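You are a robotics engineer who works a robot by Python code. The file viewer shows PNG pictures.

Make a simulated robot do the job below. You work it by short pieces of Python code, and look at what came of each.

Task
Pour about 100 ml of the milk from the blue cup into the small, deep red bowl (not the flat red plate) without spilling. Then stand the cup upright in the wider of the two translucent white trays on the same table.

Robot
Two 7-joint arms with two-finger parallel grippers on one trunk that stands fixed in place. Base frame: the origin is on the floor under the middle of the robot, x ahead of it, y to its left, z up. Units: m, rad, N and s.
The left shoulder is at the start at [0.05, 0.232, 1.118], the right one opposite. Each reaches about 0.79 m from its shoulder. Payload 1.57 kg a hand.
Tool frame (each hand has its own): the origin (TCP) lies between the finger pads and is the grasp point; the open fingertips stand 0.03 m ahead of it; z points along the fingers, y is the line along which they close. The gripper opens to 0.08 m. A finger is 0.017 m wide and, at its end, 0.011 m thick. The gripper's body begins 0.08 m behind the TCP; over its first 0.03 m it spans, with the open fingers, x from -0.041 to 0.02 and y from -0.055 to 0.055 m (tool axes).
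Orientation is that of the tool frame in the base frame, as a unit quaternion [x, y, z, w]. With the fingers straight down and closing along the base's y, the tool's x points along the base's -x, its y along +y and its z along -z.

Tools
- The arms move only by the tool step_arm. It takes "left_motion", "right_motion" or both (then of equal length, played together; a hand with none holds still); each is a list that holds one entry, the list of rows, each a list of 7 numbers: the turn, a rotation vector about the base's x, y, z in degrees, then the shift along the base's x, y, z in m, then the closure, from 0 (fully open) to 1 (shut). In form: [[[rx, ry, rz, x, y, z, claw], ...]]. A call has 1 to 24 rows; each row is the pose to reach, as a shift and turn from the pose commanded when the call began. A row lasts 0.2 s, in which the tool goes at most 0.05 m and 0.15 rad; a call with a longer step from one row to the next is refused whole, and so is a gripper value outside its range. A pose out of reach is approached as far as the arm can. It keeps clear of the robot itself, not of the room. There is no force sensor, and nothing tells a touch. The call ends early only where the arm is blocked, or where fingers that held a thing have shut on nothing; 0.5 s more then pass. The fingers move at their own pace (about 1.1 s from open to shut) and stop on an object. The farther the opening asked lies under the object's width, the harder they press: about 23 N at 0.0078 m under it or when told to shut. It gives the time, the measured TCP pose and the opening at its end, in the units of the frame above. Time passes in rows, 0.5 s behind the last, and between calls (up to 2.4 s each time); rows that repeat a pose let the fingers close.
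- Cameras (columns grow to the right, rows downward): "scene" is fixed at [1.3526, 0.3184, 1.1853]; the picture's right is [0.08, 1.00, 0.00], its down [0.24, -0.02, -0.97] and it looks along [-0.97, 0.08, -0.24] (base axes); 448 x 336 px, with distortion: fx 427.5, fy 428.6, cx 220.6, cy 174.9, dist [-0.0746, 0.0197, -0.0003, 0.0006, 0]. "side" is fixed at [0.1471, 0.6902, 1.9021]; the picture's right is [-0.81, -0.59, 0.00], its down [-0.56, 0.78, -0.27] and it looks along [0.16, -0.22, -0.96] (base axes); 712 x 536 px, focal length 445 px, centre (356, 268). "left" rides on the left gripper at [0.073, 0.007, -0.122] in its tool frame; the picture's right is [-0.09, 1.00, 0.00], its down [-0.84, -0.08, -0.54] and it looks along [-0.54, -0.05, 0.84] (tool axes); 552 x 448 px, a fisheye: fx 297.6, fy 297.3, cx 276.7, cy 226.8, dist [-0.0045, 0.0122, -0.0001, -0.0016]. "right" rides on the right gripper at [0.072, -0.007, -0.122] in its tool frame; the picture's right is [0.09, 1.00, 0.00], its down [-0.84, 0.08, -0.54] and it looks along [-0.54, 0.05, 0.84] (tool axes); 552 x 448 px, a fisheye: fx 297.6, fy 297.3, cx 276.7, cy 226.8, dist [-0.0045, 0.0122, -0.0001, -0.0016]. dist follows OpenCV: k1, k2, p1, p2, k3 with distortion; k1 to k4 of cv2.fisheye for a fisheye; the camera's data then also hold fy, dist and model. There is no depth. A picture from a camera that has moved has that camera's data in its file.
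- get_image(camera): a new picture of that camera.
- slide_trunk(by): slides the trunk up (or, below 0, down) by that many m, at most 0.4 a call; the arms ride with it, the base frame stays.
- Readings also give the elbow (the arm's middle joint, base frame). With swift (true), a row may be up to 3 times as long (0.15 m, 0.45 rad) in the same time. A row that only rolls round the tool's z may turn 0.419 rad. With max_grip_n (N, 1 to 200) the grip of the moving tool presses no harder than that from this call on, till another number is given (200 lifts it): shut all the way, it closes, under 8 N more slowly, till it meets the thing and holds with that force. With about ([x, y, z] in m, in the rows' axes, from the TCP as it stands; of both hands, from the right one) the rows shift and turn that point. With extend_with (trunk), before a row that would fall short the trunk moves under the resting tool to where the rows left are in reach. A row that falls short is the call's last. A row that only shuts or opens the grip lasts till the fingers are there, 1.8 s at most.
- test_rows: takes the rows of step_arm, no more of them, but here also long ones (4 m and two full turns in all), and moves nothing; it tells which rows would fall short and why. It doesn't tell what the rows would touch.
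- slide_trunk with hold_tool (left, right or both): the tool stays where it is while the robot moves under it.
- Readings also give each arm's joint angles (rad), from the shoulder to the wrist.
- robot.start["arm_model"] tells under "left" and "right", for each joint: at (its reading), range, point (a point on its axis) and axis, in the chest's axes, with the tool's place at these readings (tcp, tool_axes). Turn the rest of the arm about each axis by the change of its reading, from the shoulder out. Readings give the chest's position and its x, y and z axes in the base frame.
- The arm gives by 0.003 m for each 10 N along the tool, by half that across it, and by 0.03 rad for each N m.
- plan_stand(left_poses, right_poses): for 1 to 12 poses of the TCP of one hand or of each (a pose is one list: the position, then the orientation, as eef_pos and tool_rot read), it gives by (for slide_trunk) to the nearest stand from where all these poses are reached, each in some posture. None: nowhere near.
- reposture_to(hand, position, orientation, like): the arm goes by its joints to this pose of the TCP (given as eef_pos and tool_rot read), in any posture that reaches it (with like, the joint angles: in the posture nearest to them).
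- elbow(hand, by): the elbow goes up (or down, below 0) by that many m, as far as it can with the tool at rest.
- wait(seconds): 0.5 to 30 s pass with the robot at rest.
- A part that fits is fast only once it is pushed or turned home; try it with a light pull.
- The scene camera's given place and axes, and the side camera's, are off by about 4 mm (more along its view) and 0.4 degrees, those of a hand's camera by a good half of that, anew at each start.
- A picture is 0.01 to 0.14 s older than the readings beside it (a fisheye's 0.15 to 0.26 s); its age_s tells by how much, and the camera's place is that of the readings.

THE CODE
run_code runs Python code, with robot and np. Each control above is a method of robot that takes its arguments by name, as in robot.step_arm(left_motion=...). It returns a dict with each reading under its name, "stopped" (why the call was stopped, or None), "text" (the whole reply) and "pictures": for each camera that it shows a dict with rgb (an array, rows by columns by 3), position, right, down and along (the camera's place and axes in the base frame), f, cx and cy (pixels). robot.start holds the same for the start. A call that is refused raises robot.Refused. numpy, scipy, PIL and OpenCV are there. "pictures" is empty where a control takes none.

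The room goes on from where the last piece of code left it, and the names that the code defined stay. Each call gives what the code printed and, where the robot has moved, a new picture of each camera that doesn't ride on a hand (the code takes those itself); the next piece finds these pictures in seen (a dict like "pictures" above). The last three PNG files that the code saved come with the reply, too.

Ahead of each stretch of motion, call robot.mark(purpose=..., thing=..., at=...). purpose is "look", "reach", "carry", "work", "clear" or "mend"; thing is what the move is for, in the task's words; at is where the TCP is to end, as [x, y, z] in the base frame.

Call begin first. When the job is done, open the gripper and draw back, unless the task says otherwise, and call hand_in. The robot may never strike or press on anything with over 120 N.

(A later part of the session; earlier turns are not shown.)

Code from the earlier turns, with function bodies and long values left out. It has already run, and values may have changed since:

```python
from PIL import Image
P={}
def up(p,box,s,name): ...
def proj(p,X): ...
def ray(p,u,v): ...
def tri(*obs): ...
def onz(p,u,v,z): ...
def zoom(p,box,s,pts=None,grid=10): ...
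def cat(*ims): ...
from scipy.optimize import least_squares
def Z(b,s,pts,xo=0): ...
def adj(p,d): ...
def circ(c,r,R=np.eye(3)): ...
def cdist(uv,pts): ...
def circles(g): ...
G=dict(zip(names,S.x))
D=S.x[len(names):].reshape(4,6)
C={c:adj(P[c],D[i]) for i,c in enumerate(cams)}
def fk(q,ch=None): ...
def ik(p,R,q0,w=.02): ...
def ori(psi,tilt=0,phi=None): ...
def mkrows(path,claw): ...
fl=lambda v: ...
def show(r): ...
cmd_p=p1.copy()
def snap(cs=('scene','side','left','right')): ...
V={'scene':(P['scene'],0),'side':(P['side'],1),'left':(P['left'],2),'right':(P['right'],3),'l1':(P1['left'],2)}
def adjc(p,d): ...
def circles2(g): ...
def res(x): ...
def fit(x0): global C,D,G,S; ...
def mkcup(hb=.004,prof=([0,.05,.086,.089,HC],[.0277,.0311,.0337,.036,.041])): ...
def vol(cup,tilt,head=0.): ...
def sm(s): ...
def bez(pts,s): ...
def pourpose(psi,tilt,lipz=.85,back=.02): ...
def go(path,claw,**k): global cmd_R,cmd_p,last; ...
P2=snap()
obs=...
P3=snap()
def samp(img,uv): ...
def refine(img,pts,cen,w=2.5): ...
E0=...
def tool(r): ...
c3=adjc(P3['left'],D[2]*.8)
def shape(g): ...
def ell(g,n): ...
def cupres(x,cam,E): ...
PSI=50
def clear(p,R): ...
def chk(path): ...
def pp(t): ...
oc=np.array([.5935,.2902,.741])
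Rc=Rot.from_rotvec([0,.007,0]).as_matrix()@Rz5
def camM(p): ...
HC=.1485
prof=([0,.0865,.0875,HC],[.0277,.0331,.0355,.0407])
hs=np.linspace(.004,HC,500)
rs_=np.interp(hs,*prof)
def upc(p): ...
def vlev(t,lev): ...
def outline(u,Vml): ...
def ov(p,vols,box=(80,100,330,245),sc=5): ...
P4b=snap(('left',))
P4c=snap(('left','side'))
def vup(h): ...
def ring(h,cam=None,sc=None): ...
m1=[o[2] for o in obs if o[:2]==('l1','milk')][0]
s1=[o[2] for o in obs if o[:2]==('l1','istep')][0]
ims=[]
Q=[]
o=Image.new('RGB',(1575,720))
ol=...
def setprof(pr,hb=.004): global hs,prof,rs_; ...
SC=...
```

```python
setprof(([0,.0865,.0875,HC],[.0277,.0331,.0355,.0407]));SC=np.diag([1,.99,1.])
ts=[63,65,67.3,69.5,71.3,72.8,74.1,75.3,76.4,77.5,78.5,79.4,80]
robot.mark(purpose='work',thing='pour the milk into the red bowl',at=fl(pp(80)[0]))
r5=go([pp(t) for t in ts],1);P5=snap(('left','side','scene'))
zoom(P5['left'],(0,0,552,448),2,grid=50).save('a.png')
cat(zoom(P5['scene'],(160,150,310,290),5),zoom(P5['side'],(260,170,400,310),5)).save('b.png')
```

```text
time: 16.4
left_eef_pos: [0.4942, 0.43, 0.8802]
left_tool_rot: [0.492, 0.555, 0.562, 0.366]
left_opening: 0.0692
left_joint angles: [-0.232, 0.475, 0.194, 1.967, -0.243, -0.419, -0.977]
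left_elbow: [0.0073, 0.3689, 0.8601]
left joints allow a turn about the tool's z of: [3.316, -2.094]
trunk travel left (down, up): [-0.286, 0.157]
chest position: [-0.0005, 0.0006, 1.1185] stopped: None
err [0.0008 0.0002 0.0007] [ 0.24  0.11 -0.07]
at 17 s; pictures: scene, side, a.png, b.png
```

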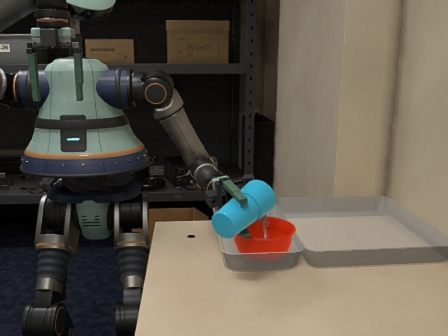

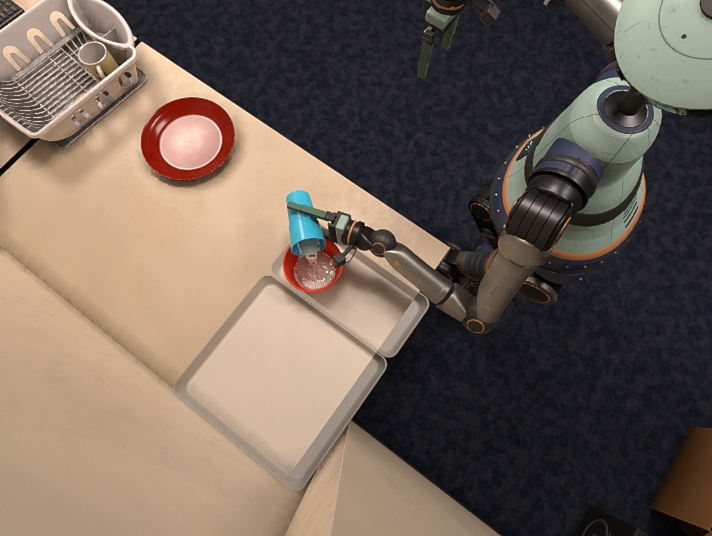

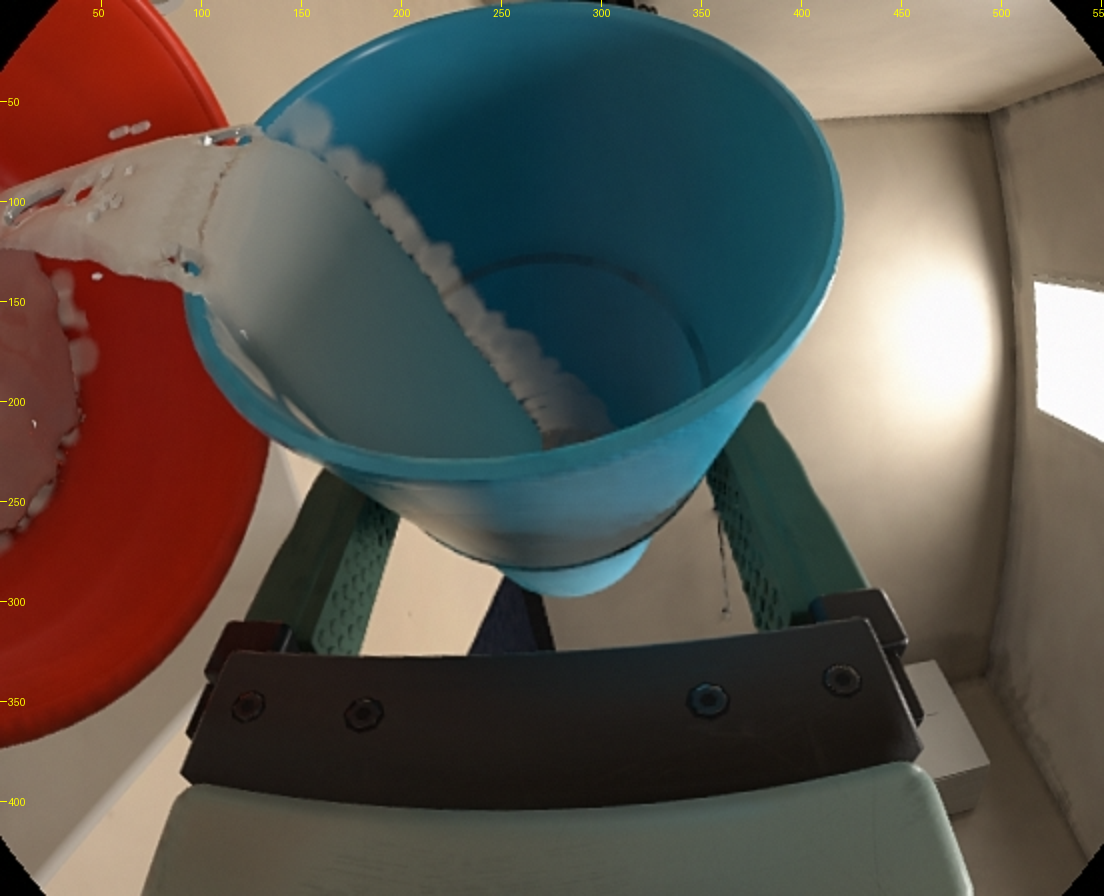

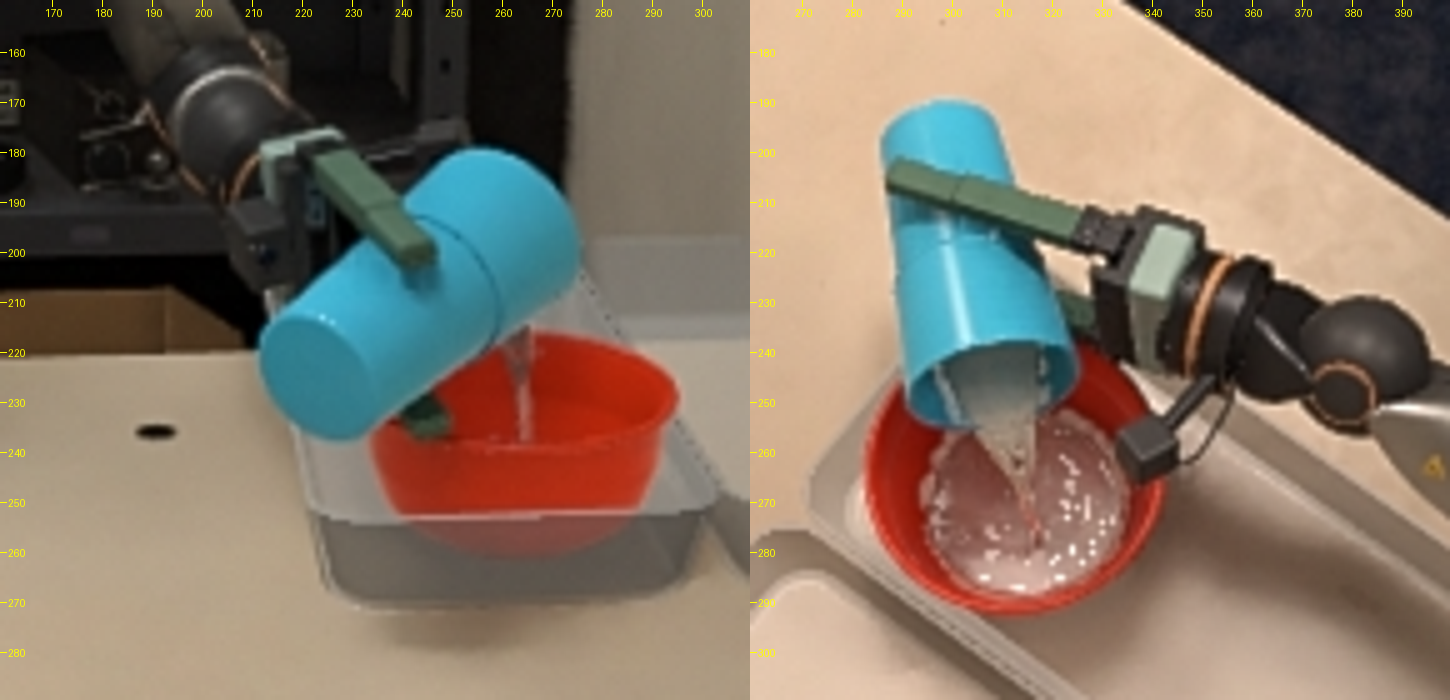

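```python
P6=snap(('left','side','scene'))
ov(P5['left'],[30,45,60,75],box=(80,40,330,245)).save('a.png')
ov(P6['left'],[25,35,45,55],box=(0,40,330,300),sc=4).save('b.png')
cat(zoom(P6['scene'],(200,170,310,290),6),zoom(P6['side'],(270,215,360,305),8)).save('c.png')
```

```text
30 red head 0.001
45 lime head 0.0034
60 yellow head 0.0056
75 magenta head 0.0076
tilt 79.7728668216517 [-0.002 -0.984  0.178]
25 red head 0.0
35 lime head 0.0018
45 yellow head 0.0034
55 magenta head 0.0048
tilt 79.74859134047273 [-0.003 -0.984  0.178]
at 19 s; pictures: a.png, b.png, c.png
```

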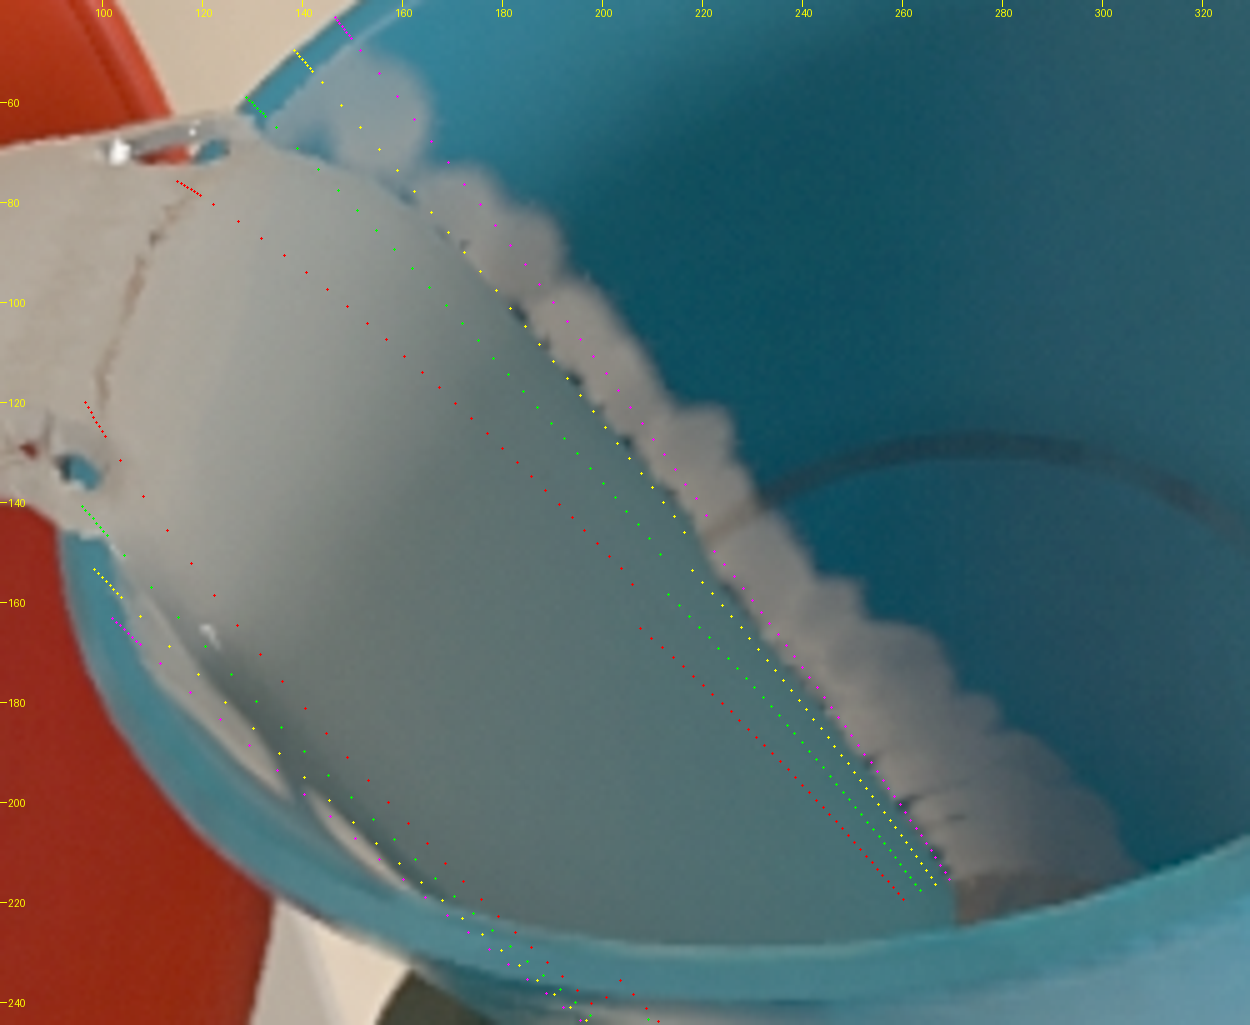

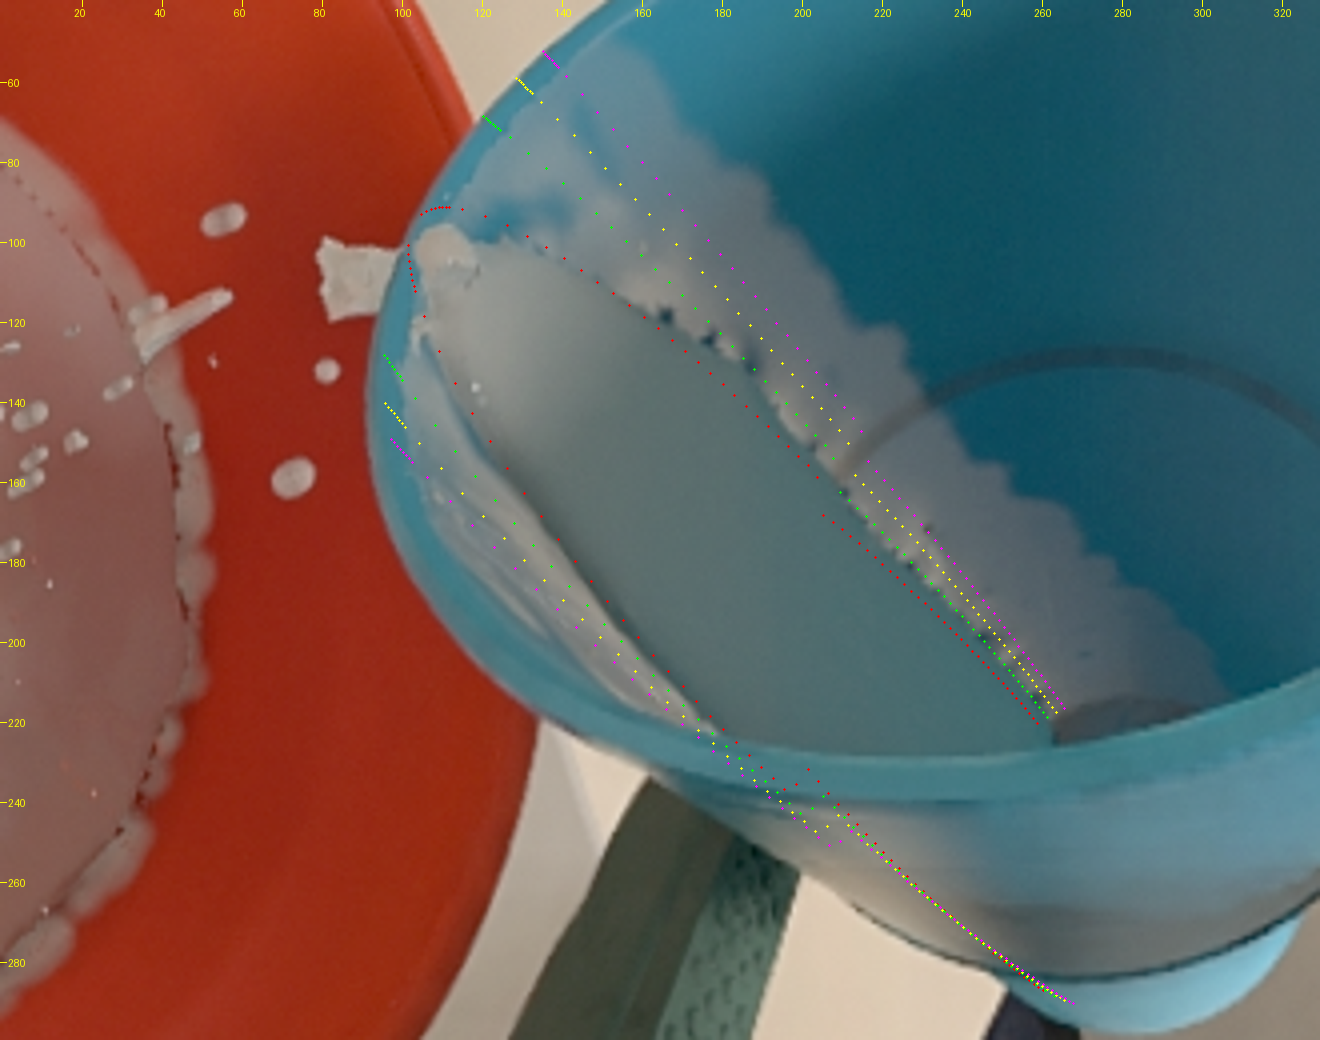

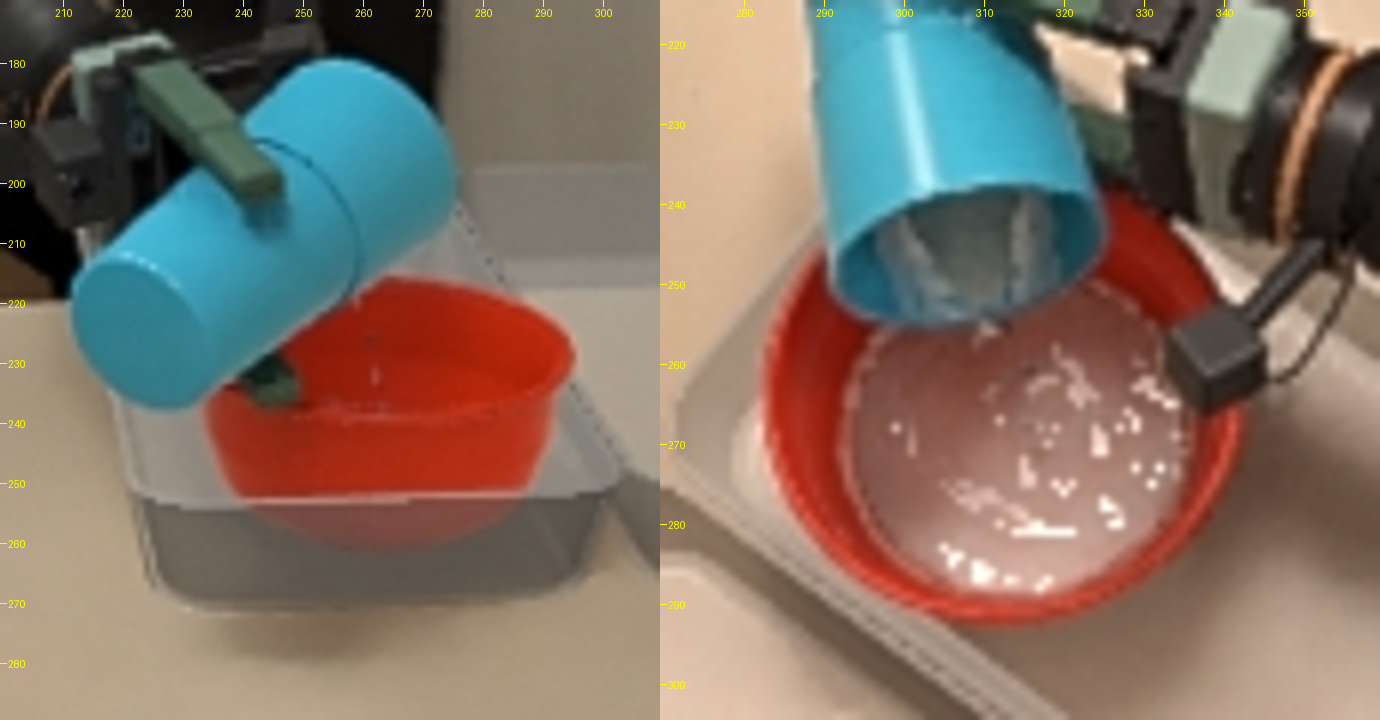

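```python
P7=snap(('left','side','scene'))
def gam(p,g=.7):
    q=dict(p);q['rgb']=(255*(p['rgb']/255.)**g).astype(np.uint8);return q
cat(zoom(gam(P4b['left']),(0,0,165,390),3,grid=20),zoom(gam(P7['left']),(0,0,165,390),3,grid=20)).save('a.png')
cat(zoom(P['side'],(275,228,350,298),9),zoom(P7['side'],(275,228,350,298),9)).save('b.png')
ov(P7['left'],[20,25,30,35],box=(80,70,330,245),sc=5).save('c.png')
```

```text
20 red head -0.001
25 lime head 0.0
30 yellow head 0.0009
35 magenta head 0.0018
tilt 79.74322484329677 [-0.003 -0.984  0.178]
at 21 s; pictures: a.png, b.png, c.png
```

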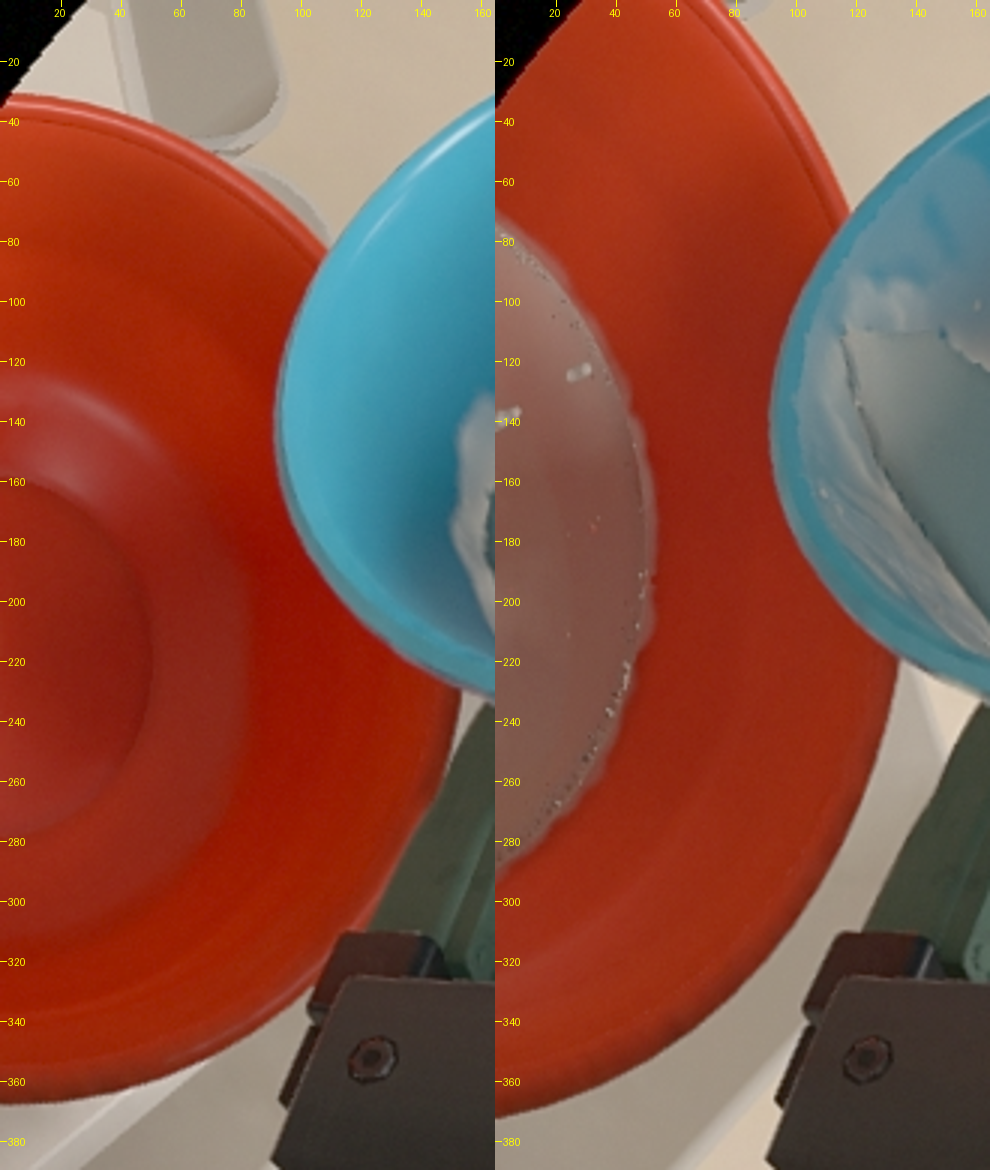

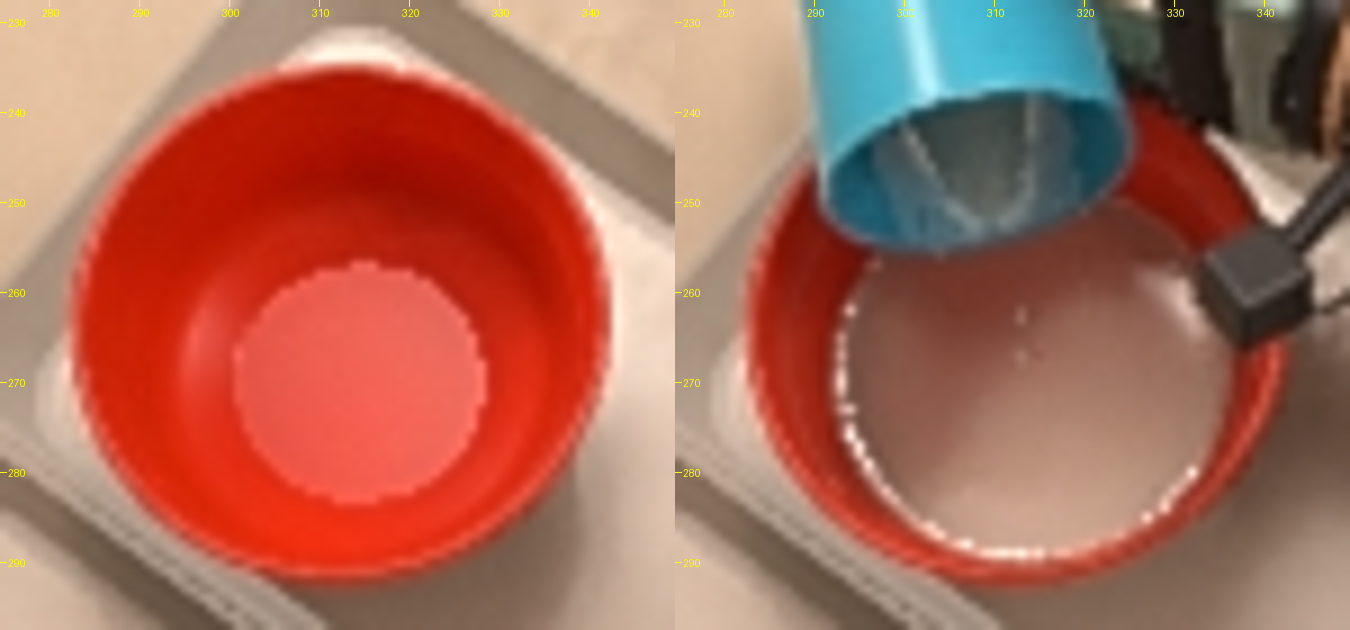

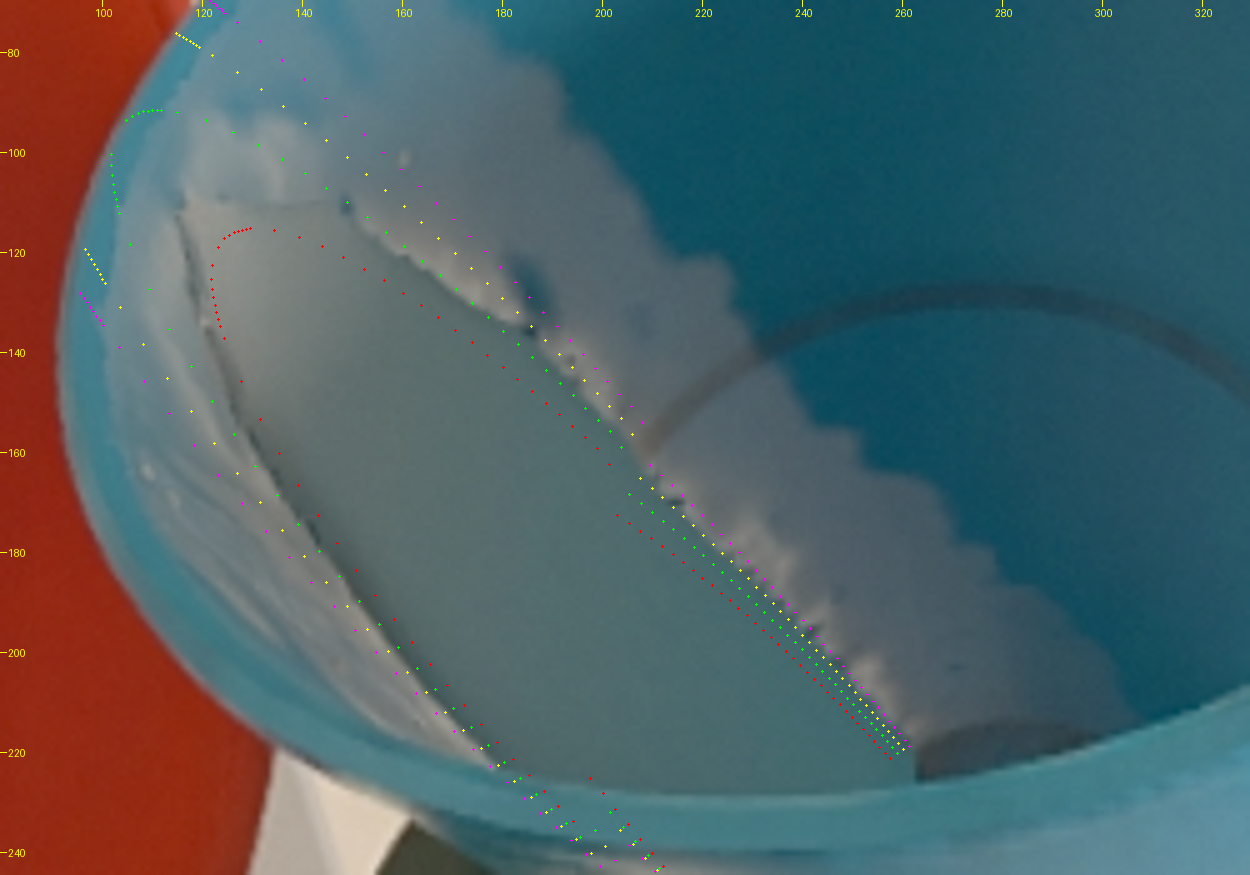

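```python
V['l4']=(P4b['left'],2);V['l7']=(P7['left'],2)
ob=[o for o in obs if o[1] in('brim','bflat')]
ob+=[('l4','brim',Z((0,0),3,[(20,93),(120,108),(220,153),(320,238),(458,715),(330,975),(240,1045),(130,1092),(20,1105)])),
('l4','bflat',Z((0,0),3,[(10,479),(70,502),(125,560),(152,650),(130,750),(75,812),(20,835)])),
('l7','brim',Z((0,0),3,[(720,10),(790,105),(845,208),(893,700),(850,830),(770,950),(660,1050),(520,1113)],495)),
('l7','bm',Z((0,0),3,[(505,235),(560,295),(605,360),(636,450),(645,560),(630,665),(597,745),(555,808),(510,850)],495)),
('side','bm',Z((275,228),9,[(838,380),(848,308),(858,455),(930,528),(1020,557),(1150,520),(1197,472),(1233,380),(1130,205),(1180,240)],675))]
vs=list(V)
def rb(x):
    bx,by,bz,br,fz,fr,mz,mr=x[:8];cs=dict(brim=((bx,by,bz),br),bflat=((bx,by,fz),fr),bm=((bx,by,mz),mr));DD=x[8:].reshape(4,6);r=[]
    for c,n,pts in ob:r+=list(cdist(proj(adjc(V[c][0],DD[V[c][1]]),circ(*cs[n])),pts)/(.8 if c in('l4','l7') else .35))
    r+=list(((DD-D)/np.array([.0015]*3+[.002]*3)).ravel());return np.array(r)
sb=least_squares(rb,np.r_[.4146,.4961,.8145,.0769,.7488,.0378,.76,.057,D.ravel()],x_scale=.001);cov=np.linalg.inv(sb.jac.T@sb.jac)
print(sb.x[:8].round(4),np.sqrt(np.diag(cov))[:8].round(4),sb.cost,len(sb.fun))
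bx,by,bz,br,fz,fr,mz,mr=sb.x[:8];d=mz-fz
print('depth',d,np.sqrt(cov[4,4]+cov[6,6]-2*cov[4,6]),'cone',np.pi*d*(fr*fr+fr*mr+mr*mr)/3*1e6,'round',np.pi*d*(fr*fr+mr*mr+4*(fr+.6*(mr-fr))**2)/6*1e6)
DD=sb.x[8:].reshape(4,6)
cs_=[((bx,by,fz-.002),fr+.001),((bx,by,mz-.0015),mr+.0015),((bx,by,bz),br)]
cat(zoom(P['scene'],(220,205,305,275),9,np.vstack([proj(adjc(P['scene'],DD[0]),circ(*c))[::6] for c in cs_])),zoom(P2['left'],(0,270,110,448),5,np.vstack([proj(adjc(P2['left'],DD[2]),circ(*c))[::4] for c in cs_]))).save('a.png')
P8=snap(('left','side','scene'));zoom(gam(P8['left']),(0,0,552,448),2,grid=50).save('b.png')
```

```text
[0.4147 0.4954 0.8136 0.077  0.7451 0.0372 0.7593 0.0579] [0.0004 0.0004 0.0005 0.0002 0.0008 0.0002 0.0007 0.0003] 107.73137891375383 121
depth 0.014192431733614286 0.0007672439200727217 cone 102.35833112268317 round 108.31279163370372
at 21 s; pictures: a.png, b.png
```

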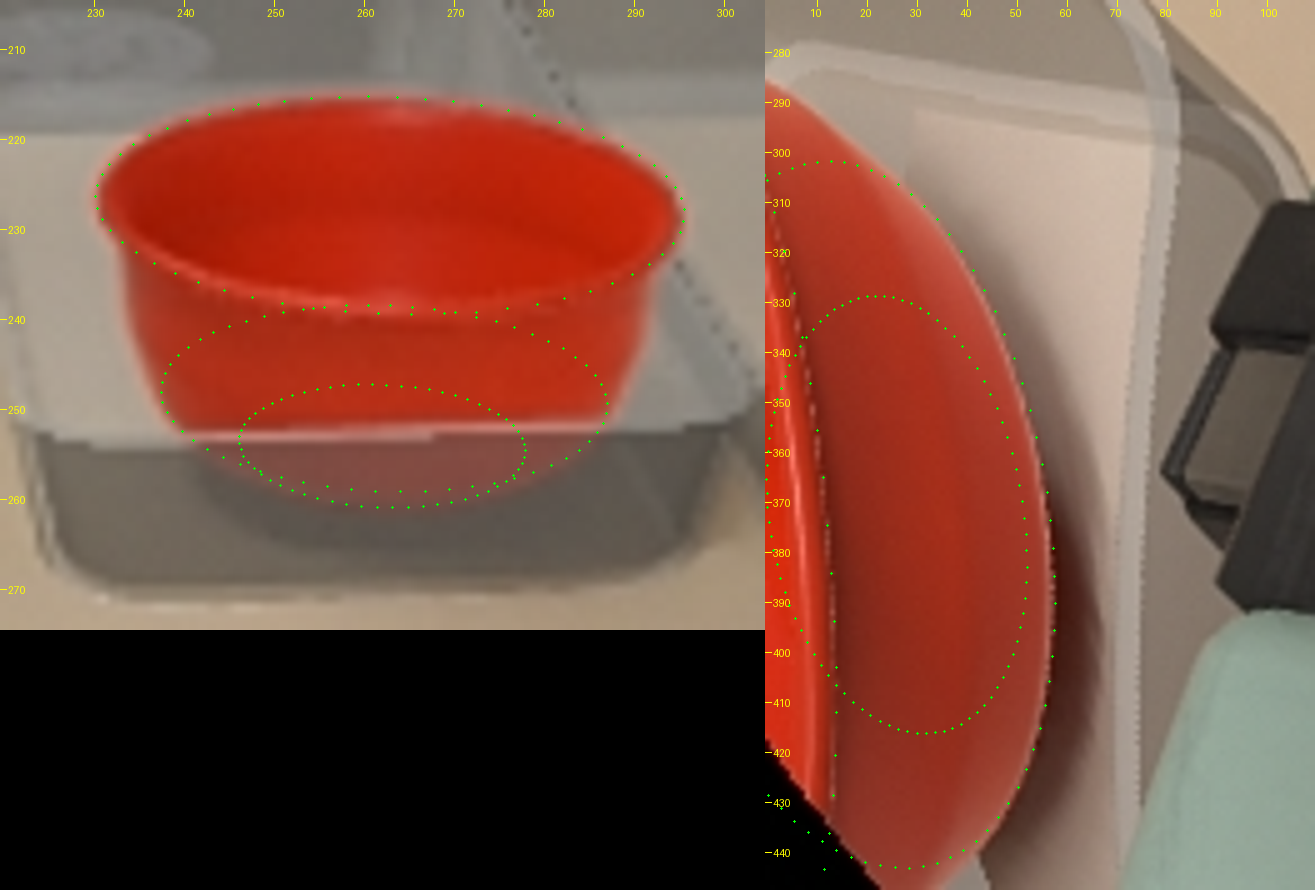

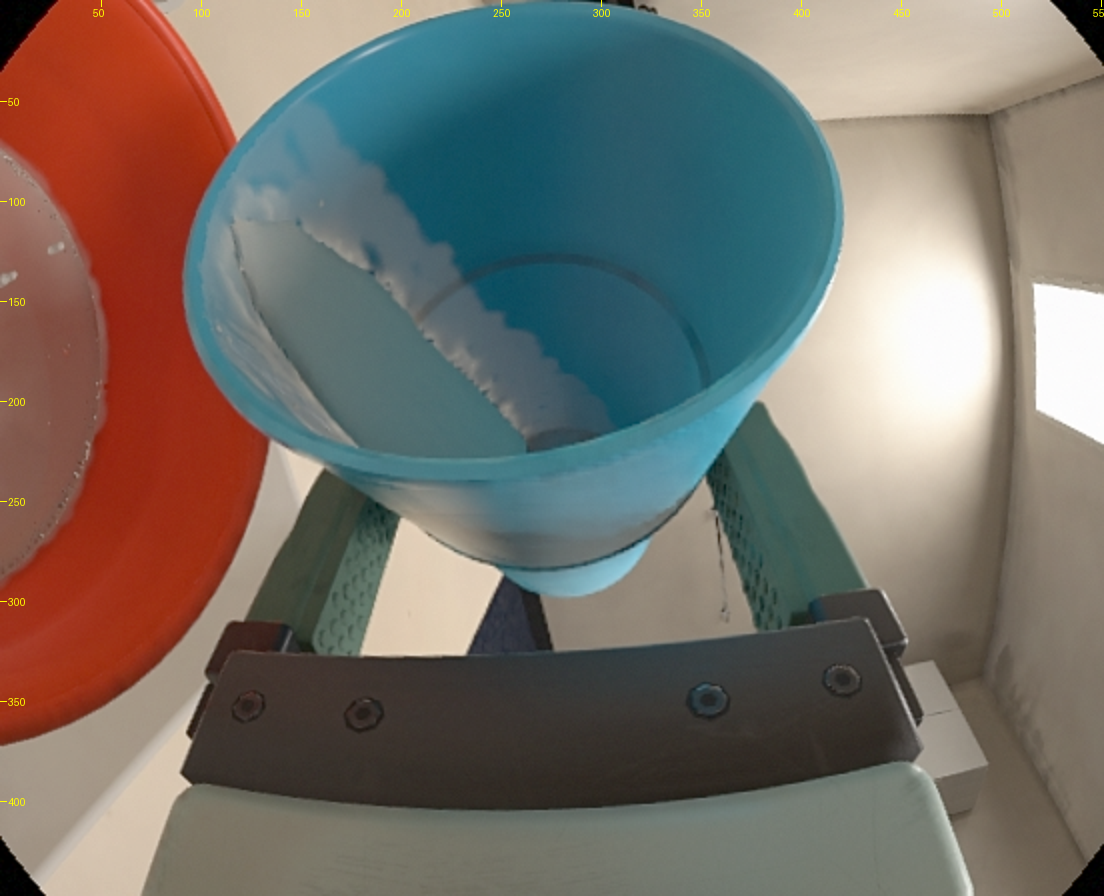

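```python
from scipy.interpolate import CubicSpline
PL=np.array([.34,.755,.804]);N=24
tl=lambda i:80*(1-sm(min(i/16,1)))
kn=[0,3,6,9,12,15,18,21,24]
kp=[cmd_p,pp(tl(3))[0]+[0,0,.01],[.492,.432,.895],[.474,.462,.912],[.435,.545,.918],[.385,.655,.908],[.349,.733,.875],[.3405,.754,.833],PL+[0,0,.012]]
sp=CubicSpline(kn,np.array(kp),bc_type='clamped')
path=[(sp(i),ori(PSI+(60-PSI)*sm(np.clip((i-8)/12,0,1)),tl(i))) for i in range(1,N+1)]
chk(path)
print(robot.test_rows(left_motion=mkrows(path,1))['text'])
zoom(P8['side'],(160,180,460,500),3,np.vstack([proj(C['side'],circ((PL[0],PL[1],.743),.03))[::10]]),grid=50).save('a.png')
```

```text
[0.494 0.429 0.881] 0.001 0.016 (np.float64(0.018), np.float64(0.041), np.float64(0.084))
[0.495 0.429 0.884] 0.003 0.044 (np.float64(0.021), np.float64(0.043), np.float64(0.086))
[0.495 0.428 0.887] 0.003 0.069 (np.float64(0.025), np.float64(0.045), np.float64(0.088))
[0.495 0.428 0.889] 0.002 0.089 (np.float64(0.028), np.float64(0.046), np.float64(0.09))
[0.494 0.429 0.891] 0.003 0.106 (np.float64(0.028), np.float64(0.048), np.float64(0.092))
[0.492 0.432 0.895] 0.005 0.118 (np.float64(0.028), np.float64(0.051), np.float64(0.094))
[0.488 0.437 0.9  ] 0.009 0.126 (np.float64(0.03), np.float64(0.052), np.float64(0.096))
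[0.482 0.447 0.906] 0.013 0.13 (np.float64(0.034), np.float64(0.055), np.float64(0.099))
[0.474 0.462 0.912] 0.018 0.13 (np.float64(0.029), np.float64(0.059), np.float64(0.103))
[0.463 0.484 0.916] 0.025 0.126 (np.float64(0.032), np.float64(0.062), np.float64(0.106))
[0.45  0.512 0.918] 0.031 0.119 (np.float64(0.034), np.float64(0.064), np.float64(0.109))
[0.435 0.545 0.918] 0.036 0.107 (np.float64(0.036), np.float64(0.066), np.float64(0.11))
[0.418 0.581 0.917] 0.04 0.092 (np.float64(0.038), np.float64(0.066), np.float64(0.111))
[0.401 0.619 0.914] 0.041 0.072 (np.float64(0.041), np.float64(0.065), np.float64(0.109))
[0.385 0.655 0.908] 0.04 0.049 (np.float64(0.063), np.float64(0.061), np.float64(0.105))
[0.37  0.687 0.899] 0.036 0.026 (np.float64(0.092), np.float64(0.052), np.float64(0.097))
[0.358 0.713 0.888] 0.031 0.018 (np.float64(0.098), np.float64(0.041), np.float64(0.085))
[0.349 0.733 0.875] 0.025 0.014 (np.float64(0.1), np.float64(0.028), np.float64(0.072))
[0.344 0.745 0.86 ] 0.02 0.009 (np.float64(0.1), np.float64(0.013), np.float64(0.057))
[0.341 0.751 0.846] 0.016 0.003 (np.float64(0.097), np.float64(0.0), np.float64(0.043))
[0.34  0.754 0.833] 0.013 0.0 (np.float64(0.092), np.float64(0.0), np.float64(0.03))
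[0.34  0.755 0.824] 0.009 0.0 (np.float64(0.088), np.float64(0.0), np.float64(0.021))
[0.34  0.755 0.818] 0.006 0.0 (np.float64(0.085), np.float64(0.0), np.float64(0.015))
[0.34  0.755 0.816] 0.002 0.0 (np.float64(0.084), np.float64(0.0), np.float64(0.013))
every row is in reach
at 21 s; pictures: scene, side, a.png
```

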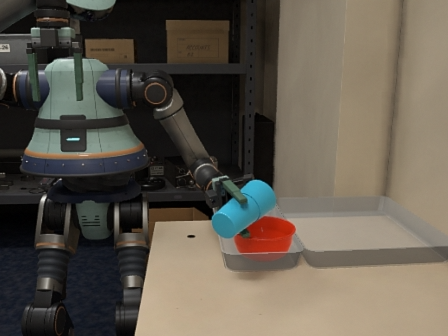

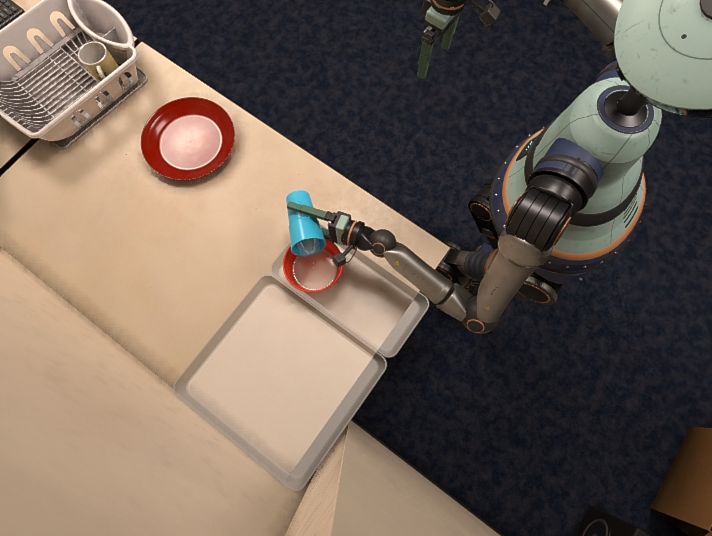

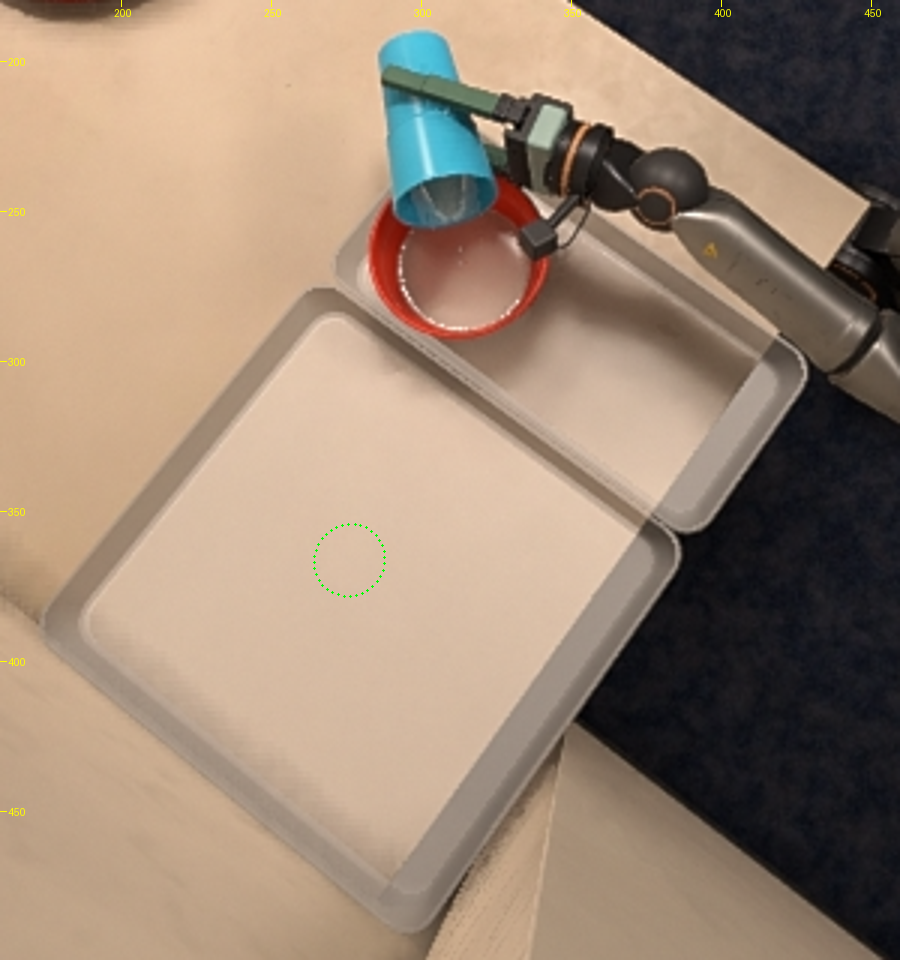

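```python
robot.mark(purpose='carry',thing='blue cup to the wider tray',at=fl(PL))
r9=go(path,1);P9=snap(('left','side','scene'))
zoom(P9['left'],(0,0,552,448),2,grid=50).save('a.png')
zoom(gam(P9['left']),(180,115,365,250),6,np.vstack([ring(h)[::5] for h in(.0865,.05,.016,.004)]),grid=50).save('b.png')
cat(zoom(P9['scene'],(200,130,448,290),4,proj(C['scene'],circ((PL[0],PL[1],.743),.03))[::15]),zoom(P9['side'],(240,310,330,410),5)).save('c.png')
```

```text
time: 26.4
left_eef_pos: [0.3406, 0.7551, 0.8145]
left_tool_rot: [0.77, 0.443, 0.398, -0.229]
left_opening: 0.069
left_joint angles: [-0.534, 1.073, 0.459, 1.431, 0.305, -0.771, -1.998]
left_elbow: [-0.0036, 0.4967, 0.9956]
left joints allow a turn about the tool's z of: [1.571, -6.283]
trunk travel left (down, up): [-0.286, 0.157]
chest position: [-0.0006, 0.0006, 1.1186] stopped: None
err [ 0.0006  0.0001 -0.0015] [-0.29  0.17 -0.17]
at 26 s; pictures: scene, side, a.png, b.png, c.png
```

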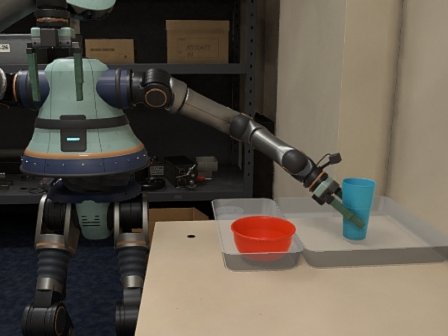

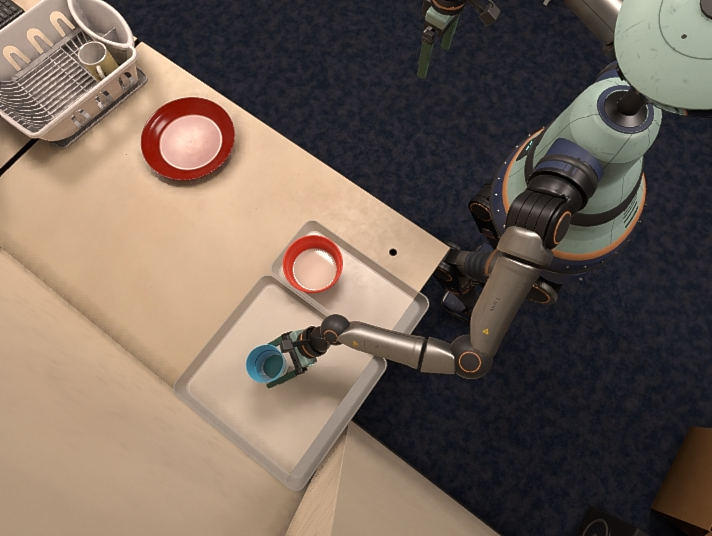

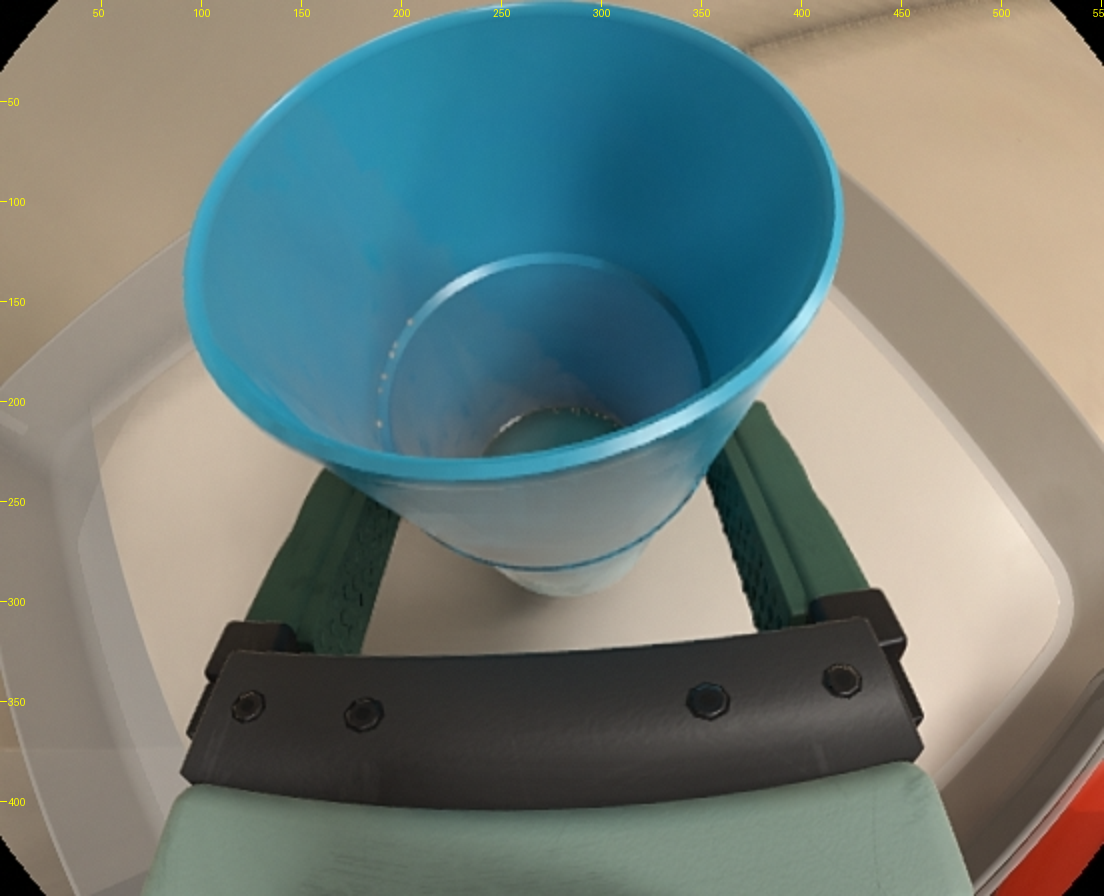

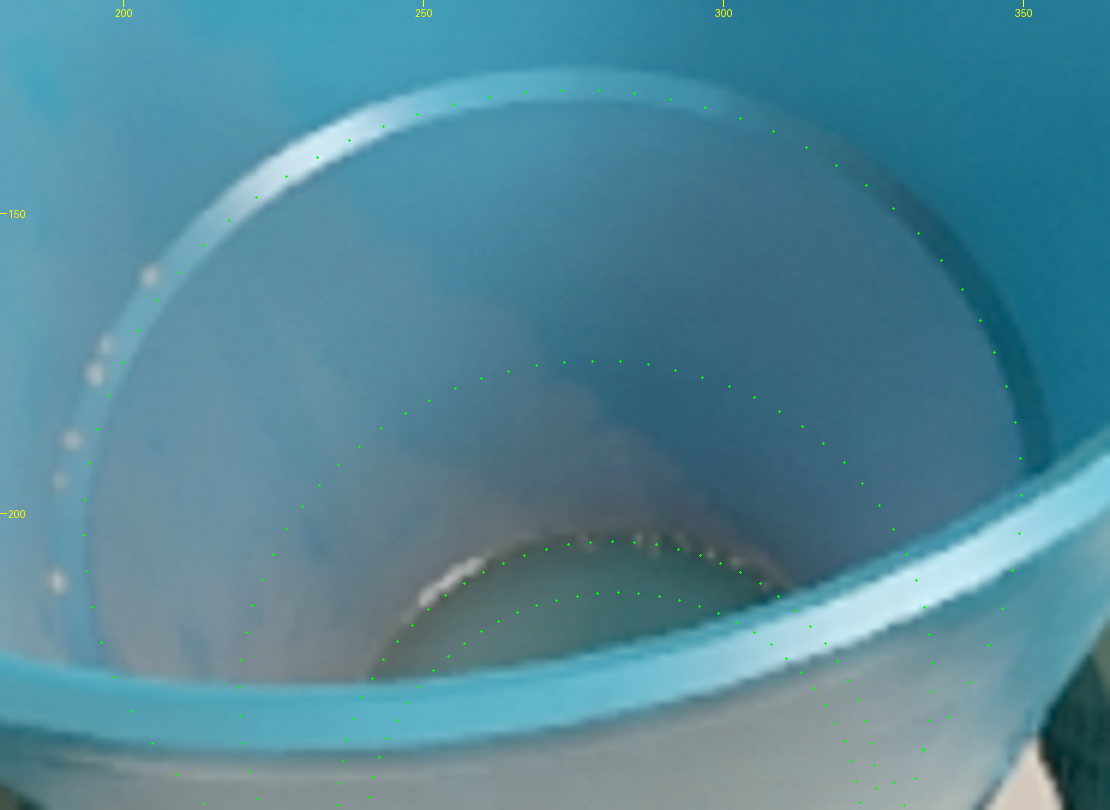

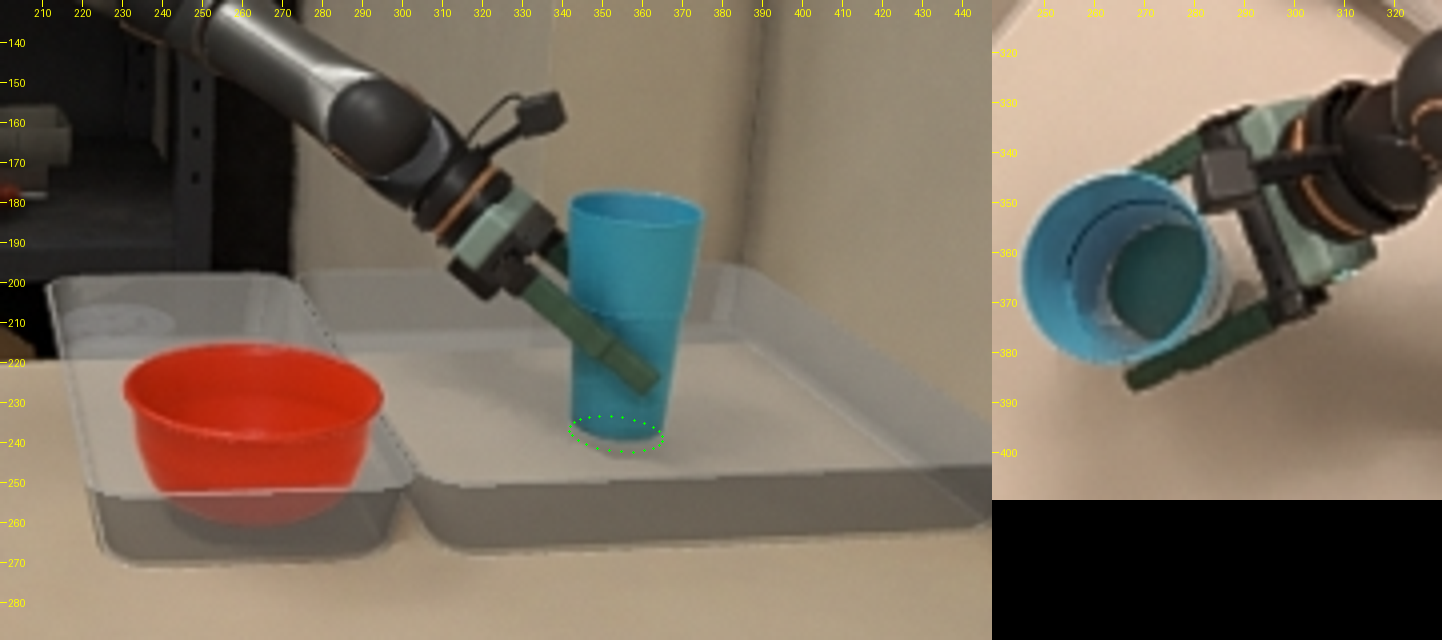

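```python
robot.mark(purpose='carry',thing='blue cup onto the floor of the wider tray',at=fl(PL))
r10=go([(PL+[0,0,dz],ori(60)) for dz in(.0075,.0035,.001,0)],1);P10=snap(('left','scene'))
cat(zoom(P9['scene'],(320,165,390,255),8),zoom(P10['scene'],(320,165,390,255),8)).save('a.png')
cat(zoom(P9['left'],(150,170,400,330),3),zoom(P10['left'],(150,170,400,330),3)).save('b.png')
```

```text
time: 27.3
left_eef_pos: [0.342, 0.7551, 0.8051]
left_tool_rot: [0.769, 0.442, 0.4, -0.231]
left_opening: 0.069
left_joint angles: [-0.504, 1.065, 0.421, 1.405, 0.281, -0.75, -1.984]
left_elbow: [0.0026, 0.4976, 0.9884]
left joints allow a turn about the tool's z of: [1.745, -6.283]
trunk travel left (down, up): [-0.286, 0.157]
chest position: [-0.0008, 0.0001, 1.1187] stopped: None
err [0.002  0.0001 0.0011] [ 0.06  0.07 -0.17]
at 27 s; pictures: scene, side, a.png, b.png
```

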